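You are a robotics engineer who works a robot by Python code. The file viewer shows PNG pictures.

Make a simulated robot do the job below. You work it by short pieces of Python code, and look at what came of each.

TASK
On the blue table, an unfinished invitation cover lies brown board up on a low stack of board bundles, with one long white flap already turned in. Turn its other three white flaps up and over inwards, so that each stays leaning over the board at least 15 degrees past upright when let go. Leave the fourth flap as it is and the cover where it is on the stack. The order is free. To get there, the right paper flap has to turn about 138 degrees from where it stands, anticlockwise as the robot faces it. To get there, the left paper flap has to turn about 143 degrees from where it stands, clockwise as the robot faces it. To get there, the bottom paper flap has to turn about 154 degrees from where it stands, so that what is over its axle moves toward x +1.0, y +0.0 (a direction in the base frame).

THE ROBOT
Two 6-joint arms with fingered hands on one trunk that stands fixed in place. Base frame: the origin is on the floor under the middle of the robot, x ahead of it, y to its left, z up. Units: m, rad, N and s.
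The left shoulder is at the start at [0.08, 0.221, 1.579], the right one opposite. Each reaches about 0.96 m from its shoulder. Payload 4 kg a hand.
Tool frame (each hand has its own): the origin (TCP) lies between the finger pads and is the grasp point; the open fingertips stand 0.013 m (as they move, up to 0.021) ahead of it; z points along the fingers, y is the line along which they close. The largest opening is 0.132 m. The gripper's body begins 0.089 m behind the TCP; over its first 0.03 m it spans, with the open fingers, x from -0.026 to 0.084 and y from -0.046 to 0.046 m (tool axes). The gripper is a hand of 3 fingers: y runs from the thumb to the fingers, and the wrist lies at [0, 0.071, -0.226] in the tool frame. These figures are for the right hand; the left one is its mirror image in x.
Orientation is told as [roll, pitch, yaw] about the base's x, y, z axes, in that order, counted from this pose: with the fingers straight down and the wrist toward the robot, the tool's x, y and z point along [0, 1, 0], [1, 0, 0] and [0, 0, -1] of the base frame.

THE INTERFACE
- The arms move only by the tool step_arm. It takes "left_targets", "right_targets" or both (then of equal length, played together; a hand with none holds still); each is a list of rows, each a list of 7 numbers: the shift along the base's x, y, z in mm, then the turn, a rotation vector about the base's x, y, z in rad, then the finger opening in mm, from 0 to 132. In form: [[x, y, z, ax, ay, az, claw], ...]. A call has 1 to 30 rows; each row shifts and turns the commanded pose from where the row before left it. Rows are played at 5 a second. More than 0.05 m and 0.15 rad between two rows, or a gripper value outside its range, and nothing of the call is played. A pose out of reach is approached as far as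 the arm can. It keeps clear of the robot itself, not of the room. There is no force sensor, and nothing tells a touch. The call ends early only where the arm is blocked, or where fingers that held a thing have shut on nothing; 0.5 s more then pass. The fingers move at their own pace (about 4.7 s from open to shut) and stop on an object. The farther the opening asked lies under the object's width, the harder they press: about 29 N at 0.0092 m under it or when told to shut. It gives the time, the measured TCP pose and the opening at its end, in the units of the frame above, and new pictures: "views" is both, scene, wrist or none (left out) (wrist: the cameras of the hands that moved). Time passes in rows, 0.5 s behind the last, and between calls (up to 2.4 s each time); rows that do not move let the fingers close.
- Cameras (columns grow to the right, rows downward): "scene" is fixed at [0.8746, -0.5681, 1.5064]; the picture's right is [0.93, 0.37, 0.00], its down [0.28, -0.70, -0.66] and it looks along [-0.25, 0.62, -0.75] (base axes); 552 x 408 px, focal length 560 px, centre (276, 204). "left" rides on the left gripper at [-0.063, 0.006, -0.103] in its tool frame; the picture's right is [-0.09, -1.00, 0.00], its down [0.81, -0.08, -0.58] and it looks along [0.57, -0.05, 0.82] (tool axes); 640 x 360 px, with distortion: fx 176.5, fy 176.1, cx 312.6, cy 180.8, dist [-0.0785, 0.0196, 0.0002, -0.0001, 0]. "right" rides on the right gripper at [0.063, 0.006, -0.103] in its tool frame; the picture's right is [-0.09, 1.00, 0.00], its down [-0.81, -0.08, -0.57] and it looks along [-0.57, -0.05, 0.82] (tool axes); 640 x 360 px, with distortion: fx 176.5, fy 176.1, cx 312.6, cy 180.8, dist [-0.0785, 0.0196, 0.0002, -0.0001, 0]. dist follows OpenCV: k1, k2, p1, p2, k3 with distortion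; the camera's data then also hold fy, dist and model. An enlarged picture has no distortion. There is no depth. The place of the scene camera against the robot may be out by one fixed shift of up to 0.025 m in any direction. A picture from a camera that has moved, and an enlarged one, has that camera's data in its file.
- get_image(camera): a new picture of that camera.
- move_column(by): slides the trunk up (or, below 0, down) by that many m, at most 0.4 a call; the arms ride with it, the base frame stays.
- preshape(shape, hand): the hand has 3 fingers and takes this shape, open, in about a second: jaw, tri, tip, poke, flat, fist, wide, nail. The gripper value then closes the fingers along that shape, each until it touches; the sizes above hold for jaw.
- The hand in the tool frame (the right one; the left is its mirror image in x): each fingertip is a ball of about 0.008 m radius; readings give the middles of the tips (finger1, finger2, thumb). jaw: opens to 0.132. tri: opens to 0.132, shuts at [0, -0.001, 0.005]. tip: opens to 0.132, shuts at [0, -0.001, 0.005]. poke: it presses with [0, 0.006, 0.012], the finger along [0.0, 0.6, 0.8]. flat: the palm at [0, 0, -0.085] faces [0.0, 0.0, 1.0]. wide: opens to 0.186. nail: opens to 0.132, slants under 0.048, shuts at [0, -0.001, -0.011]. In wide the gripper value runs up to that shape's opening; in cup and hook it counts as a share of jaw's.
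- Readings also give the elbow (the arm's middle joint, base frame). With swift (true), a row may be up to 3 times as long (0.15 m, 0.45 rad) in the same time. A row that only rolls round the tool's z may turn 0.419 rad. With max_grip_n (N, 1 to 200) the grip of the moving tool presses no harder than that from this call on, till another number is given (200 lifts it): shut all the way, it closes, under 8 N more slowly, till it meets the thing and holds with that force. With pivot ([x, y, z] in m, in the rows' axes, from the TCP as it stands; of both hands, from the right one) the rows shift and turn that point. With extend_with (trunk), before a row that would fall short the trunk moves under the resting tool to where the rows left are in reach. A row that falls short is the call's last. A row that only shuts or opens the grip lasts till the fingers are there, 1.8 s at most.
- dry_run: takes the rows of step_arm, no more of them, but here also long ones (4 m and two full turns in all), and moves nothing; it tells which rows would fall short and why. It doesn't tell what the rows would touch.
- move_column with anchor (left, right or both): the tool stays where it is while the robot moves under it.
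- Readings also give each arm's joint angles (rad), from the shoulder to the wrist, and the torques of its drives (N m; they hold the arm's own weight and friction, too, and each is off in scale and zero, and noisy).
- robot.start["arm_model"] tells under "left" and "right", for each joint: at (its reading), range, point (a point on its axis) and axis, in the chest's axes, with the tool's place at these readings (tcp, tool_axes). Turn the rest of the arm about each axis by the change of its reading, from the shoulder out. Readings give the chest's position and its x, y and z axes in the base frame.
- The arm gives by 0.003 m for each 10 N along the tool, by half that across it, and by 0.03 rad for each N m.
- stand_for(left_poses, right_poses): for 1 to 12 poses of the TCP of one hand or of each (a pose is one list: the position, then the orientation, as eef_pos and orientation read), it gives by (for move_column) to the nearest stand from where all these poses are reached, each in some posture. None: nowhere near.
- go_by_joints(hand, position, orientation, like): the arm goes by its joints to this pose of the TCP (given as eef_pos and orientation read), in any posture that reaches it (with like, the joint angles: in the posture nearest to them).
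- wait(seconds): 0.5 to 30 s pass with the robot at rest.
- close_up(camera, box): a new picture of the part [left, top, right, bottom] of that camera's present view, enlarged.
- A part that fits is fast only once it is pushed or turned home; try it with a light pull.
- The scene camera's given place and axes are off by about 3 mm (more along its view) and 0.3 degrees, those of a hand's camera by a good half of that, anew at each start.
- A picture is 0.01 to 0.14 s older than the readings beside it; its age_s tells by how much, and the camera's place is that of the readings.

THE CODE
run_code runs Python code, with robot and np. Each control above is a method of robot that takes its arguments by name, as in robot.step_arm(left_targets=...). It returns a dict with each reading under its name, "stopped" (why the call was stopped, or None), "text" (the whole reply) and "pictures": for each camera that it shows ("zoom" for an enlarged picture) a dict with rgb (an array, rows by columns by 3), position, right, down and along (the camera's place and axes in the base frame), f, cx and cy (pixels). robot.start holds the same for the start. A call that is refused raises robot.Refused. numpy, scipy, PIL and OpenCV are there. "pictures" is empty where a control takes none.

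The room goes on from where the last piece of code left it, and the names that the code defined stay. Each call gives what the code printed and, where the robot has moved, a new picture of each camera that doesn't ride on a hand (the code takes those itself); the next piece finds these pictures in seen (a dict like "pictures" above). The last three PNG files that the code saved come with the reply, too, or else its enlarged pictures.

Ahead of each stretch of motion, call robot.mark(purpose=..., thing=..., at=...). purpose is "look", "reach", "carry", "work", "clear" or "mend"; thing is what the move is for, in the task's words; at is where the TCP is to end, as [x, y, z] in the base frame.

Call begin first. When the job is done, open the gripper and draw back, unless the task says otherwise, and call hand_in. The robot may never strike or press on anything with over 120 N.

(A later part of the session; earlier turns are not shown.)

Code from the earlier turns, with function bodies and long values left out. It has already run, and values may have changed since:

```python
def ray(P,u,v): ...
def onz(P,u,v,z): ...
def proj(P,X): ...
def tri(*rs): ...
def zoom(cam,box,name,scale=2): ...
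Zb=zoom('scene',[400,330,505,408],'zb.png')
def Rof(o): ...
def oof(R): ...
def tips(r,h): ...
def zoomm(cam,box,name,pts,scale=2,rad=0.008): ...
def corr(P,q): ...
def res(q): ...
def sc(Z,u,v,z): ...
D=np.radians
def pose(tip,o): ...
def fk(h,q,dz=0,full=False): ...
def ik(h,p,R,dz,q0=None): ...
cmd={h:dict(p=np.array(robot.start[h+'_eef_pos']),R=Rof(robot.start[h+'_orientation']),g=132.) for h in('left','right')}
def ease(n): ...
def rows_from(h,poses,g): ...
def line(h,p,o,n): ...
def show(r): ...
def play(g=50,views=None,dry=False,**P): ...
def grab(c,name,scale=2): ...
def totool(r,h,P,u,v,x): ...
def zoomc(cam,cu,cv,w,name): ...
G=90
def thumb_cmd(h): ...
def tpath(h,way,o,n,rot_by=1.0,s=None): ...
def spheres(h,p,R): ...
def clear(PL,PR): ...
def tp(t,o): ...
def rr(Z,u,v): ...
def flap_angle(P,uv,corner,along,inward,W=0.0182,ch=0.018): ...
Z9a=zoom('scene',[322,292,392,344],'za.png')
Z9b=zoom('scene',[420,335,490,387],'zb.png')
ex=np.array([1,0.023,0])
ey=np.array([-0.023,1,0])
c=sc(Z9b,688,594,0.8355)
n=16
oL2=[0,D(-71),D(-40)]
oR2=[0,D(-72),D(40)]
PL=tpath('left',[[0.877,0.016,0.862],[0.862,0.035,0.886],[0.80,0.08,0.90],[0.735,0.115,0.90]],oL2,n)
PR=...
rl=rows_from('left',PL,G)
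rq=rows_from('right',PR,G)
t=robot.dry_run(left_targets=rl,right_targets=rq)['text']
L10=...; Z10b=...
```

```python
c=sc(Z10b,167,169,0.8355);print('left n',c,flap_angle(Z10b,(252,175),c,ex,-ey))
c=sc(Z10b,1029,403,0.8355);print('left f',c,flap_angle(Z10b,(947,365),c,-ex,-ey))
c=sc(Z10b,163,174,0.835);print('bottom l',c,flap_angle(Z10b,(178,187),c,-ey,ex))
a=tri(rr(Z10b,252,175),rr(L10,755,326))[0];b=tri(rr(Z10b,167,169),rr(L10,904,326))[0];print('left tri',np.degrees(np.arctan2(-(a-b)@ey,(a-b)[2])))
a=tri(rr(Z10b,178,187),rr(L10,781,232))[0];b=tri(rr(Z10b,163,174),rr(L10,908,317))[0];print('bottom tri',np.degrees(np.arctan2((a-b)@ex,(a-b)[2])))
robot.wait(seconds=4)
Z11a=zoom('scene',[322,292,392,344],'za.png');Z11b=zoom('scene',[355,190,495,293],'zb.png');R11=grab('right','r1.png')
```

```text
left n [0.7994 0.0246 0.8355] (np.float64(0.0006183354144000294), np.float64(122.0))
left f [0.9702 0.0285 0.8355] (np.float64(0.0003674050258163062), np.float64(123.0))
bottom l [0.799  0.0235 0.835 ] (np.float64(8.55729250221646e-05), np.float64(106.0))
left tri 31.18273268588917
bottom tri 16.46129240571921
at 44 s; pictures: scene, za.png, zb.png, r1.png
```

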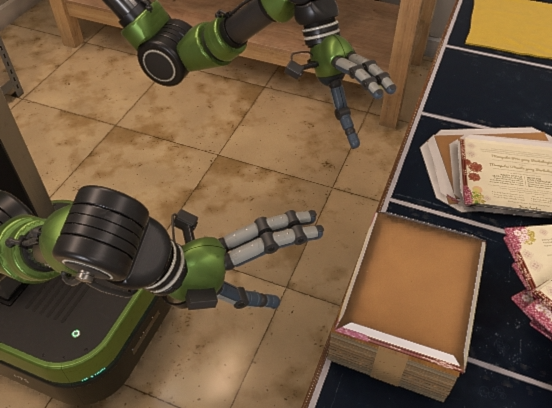

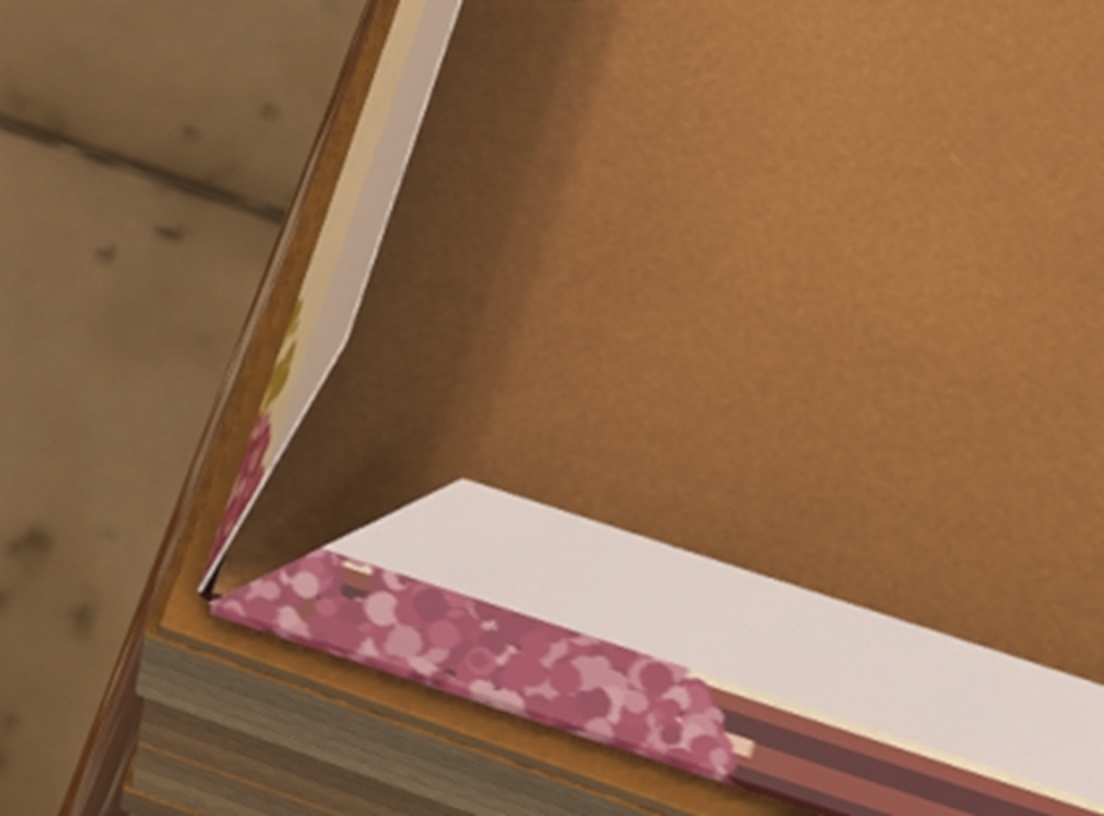

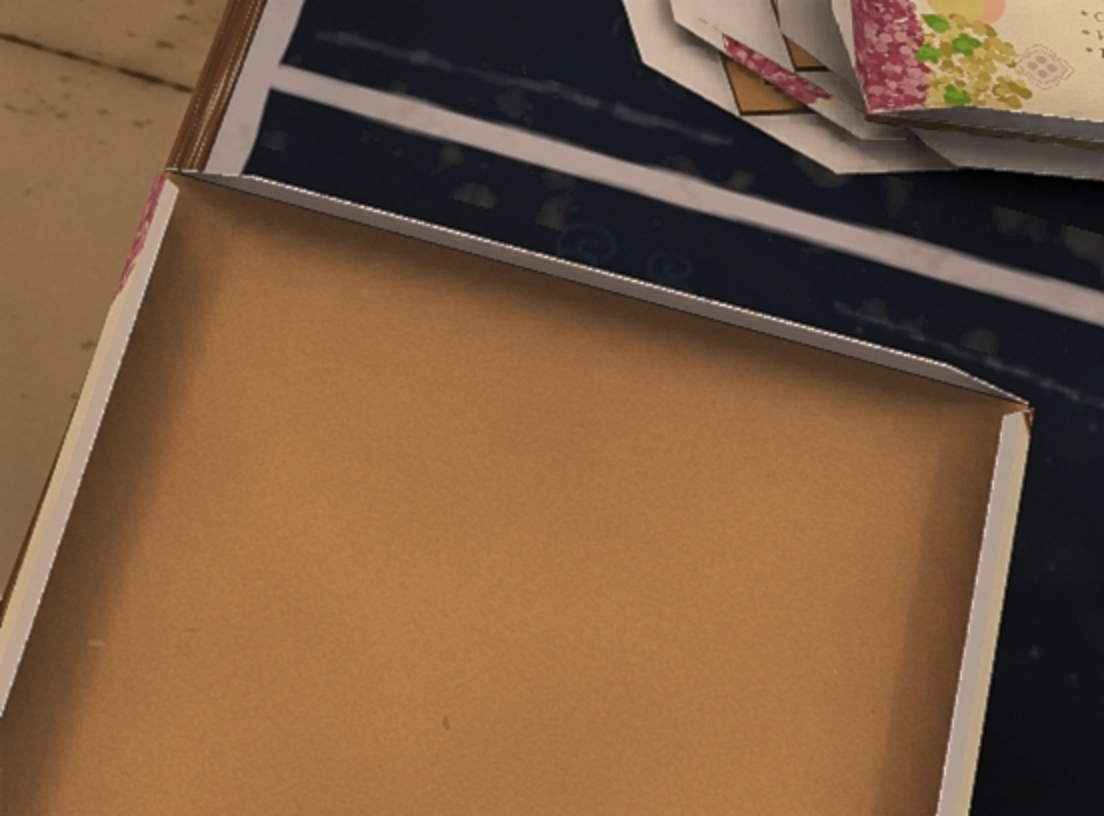

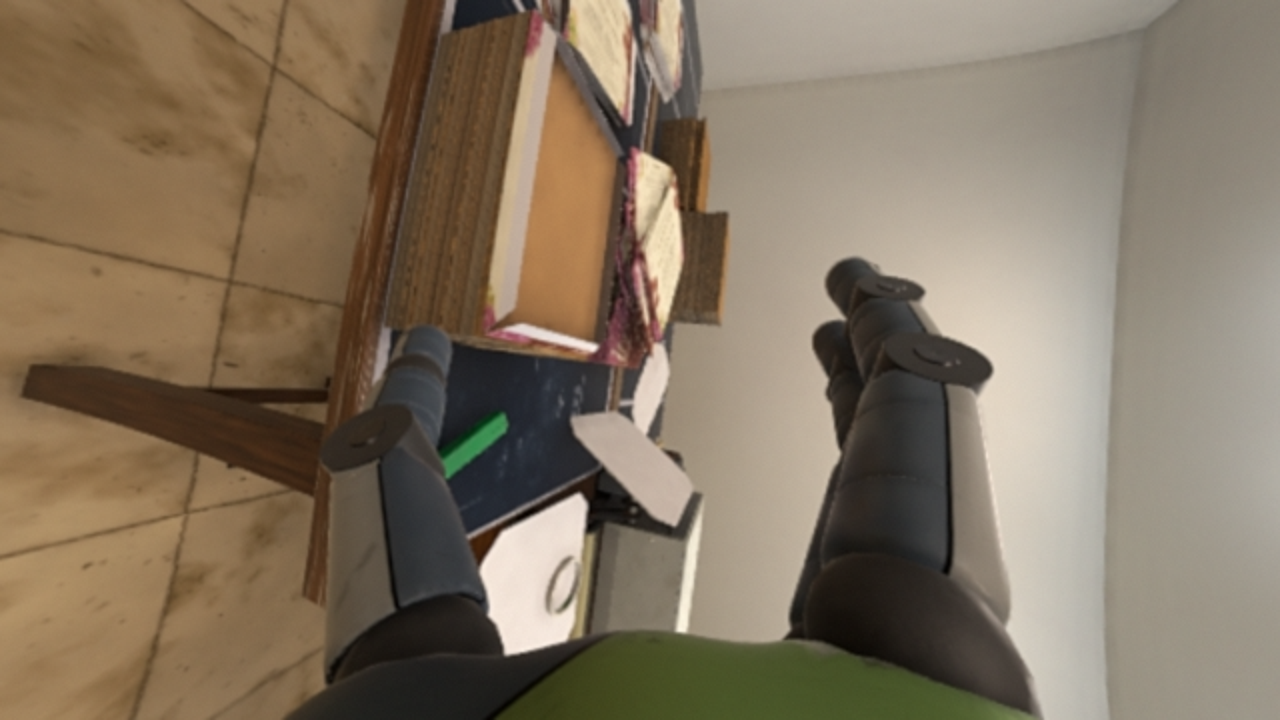

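```python
Z12a=zoom('scene',[364,203,398,228],'za.png');Z12b=zoom('scene',[324,309,358,334],'zb.png');L12=zoomc('left',368,101,48,'zl.png')
print(Z12a['f'],Z12b['f'],L12['f'])
```

```text
8967.8 8967.8 1911.9
at 44 s; pictures: za.png, zb.png, zl.png
```

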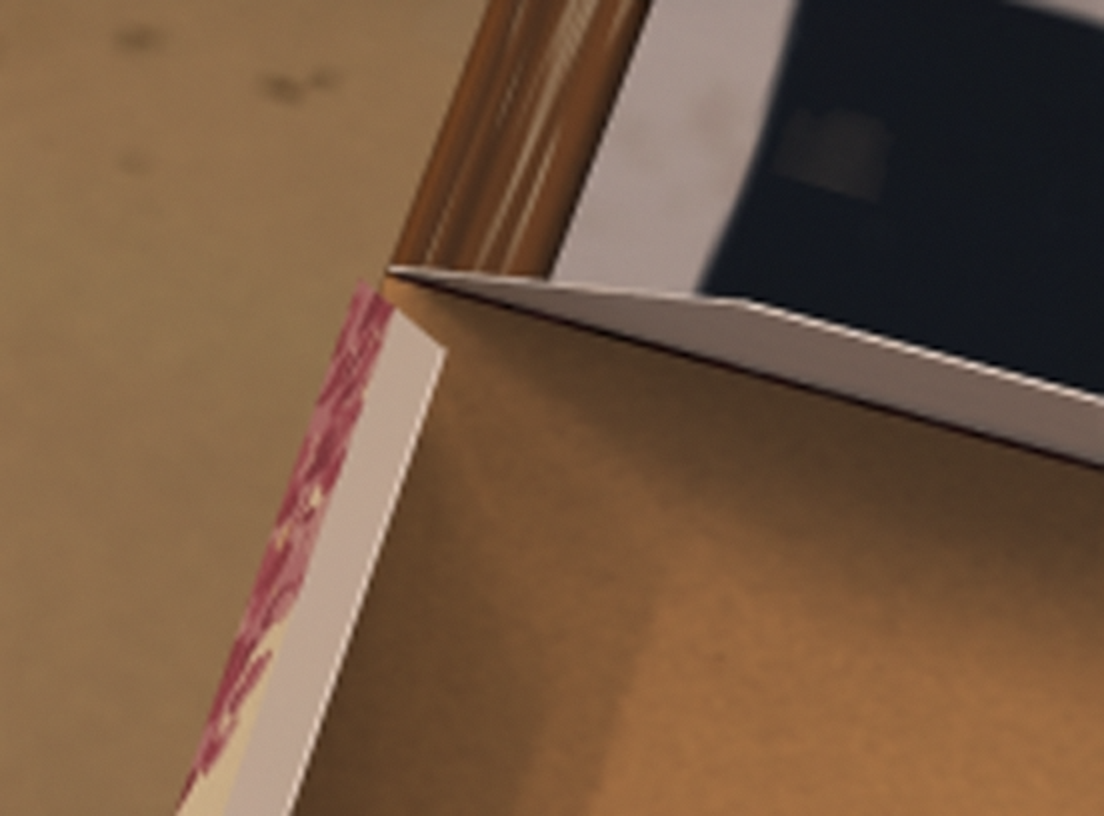

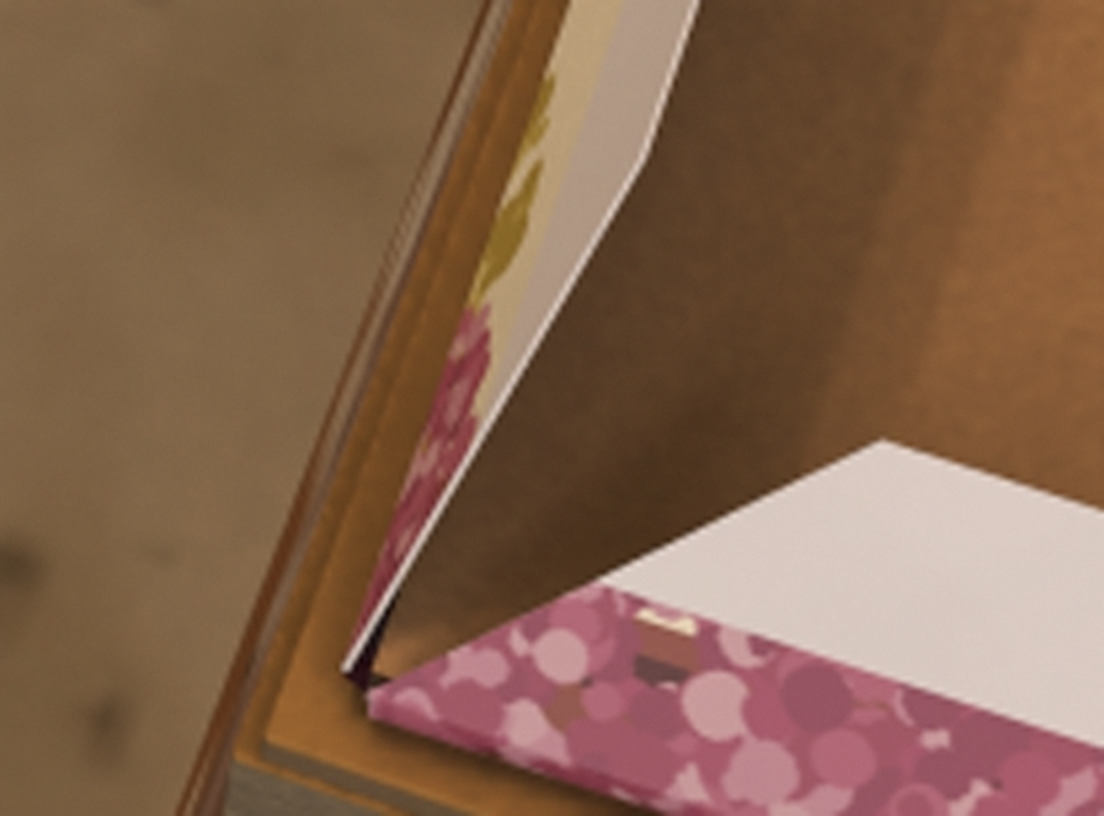

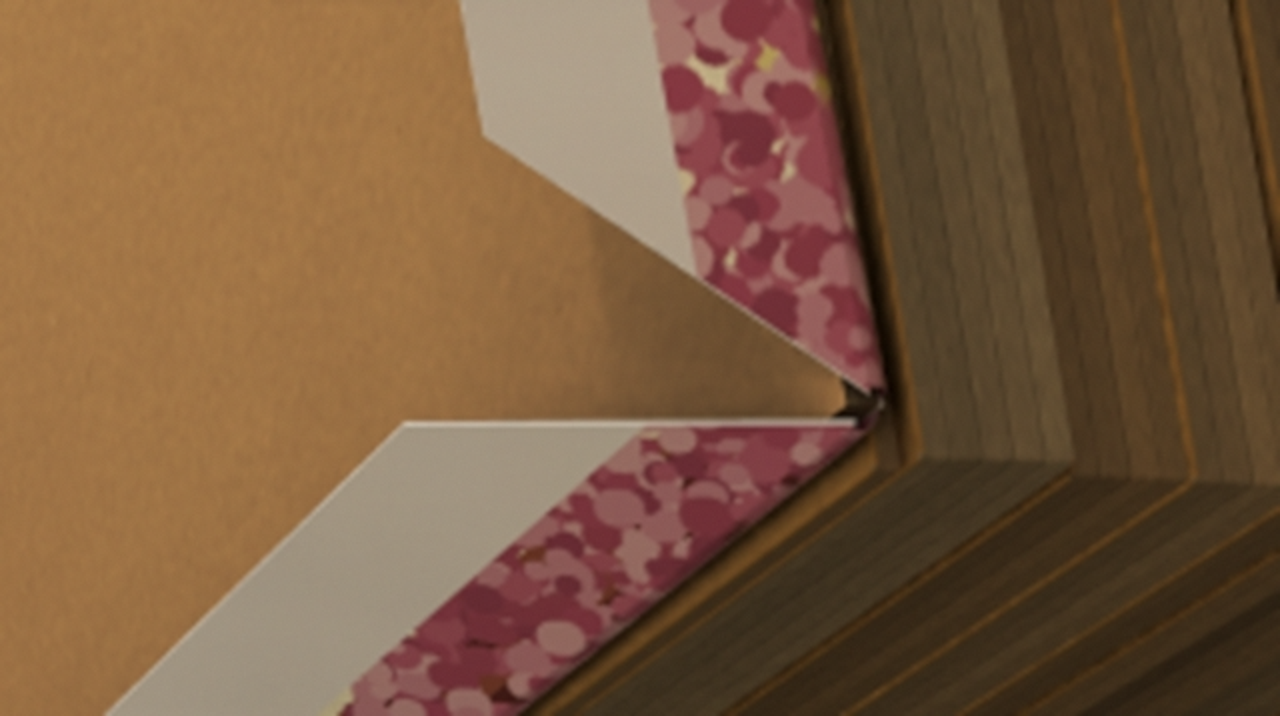

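```python
cl=sc(Z12a,361,279,0.835);cr=sc(Z12b,346,670,0.835);ey=(cl-cr)/np.linalg.norm(cl-cr);ex=np.cross(ey,[0,0,1]);print(cl,cr,ey)
print('left end',flap_angle(Z12a,(444,350),cl,-ey,ex),'right end',flap_angle(Z12b,(644,160),cr,ey,ex))
a=tri(rr(Z12a,444,350),rr(L12,484,135))[0];b=tri(rr(Z12a,361,279),rr(L12,874,394))[0];print('tri',a-b,np.degrees(np.arctan2((a-b)@ex,(a-b)[2])))
```

```text
[0.7978 0.0239 0.835 ] [ 0.8026 -0.2016  0.835 ] [-0.0211  0.9998  0.    ]
left end (np.float64(0.0002511515598718335), np.float64(111.0)) right end (np.float64(0.00020165223758168095), np.float64(110.0))
tri [ 0.0068 -0.0181  0.0172] 20.587983929817515
at 44 s; pictures: none, as the robot has not moved
```

Request:
hand_in()

```text
Handed in.
```

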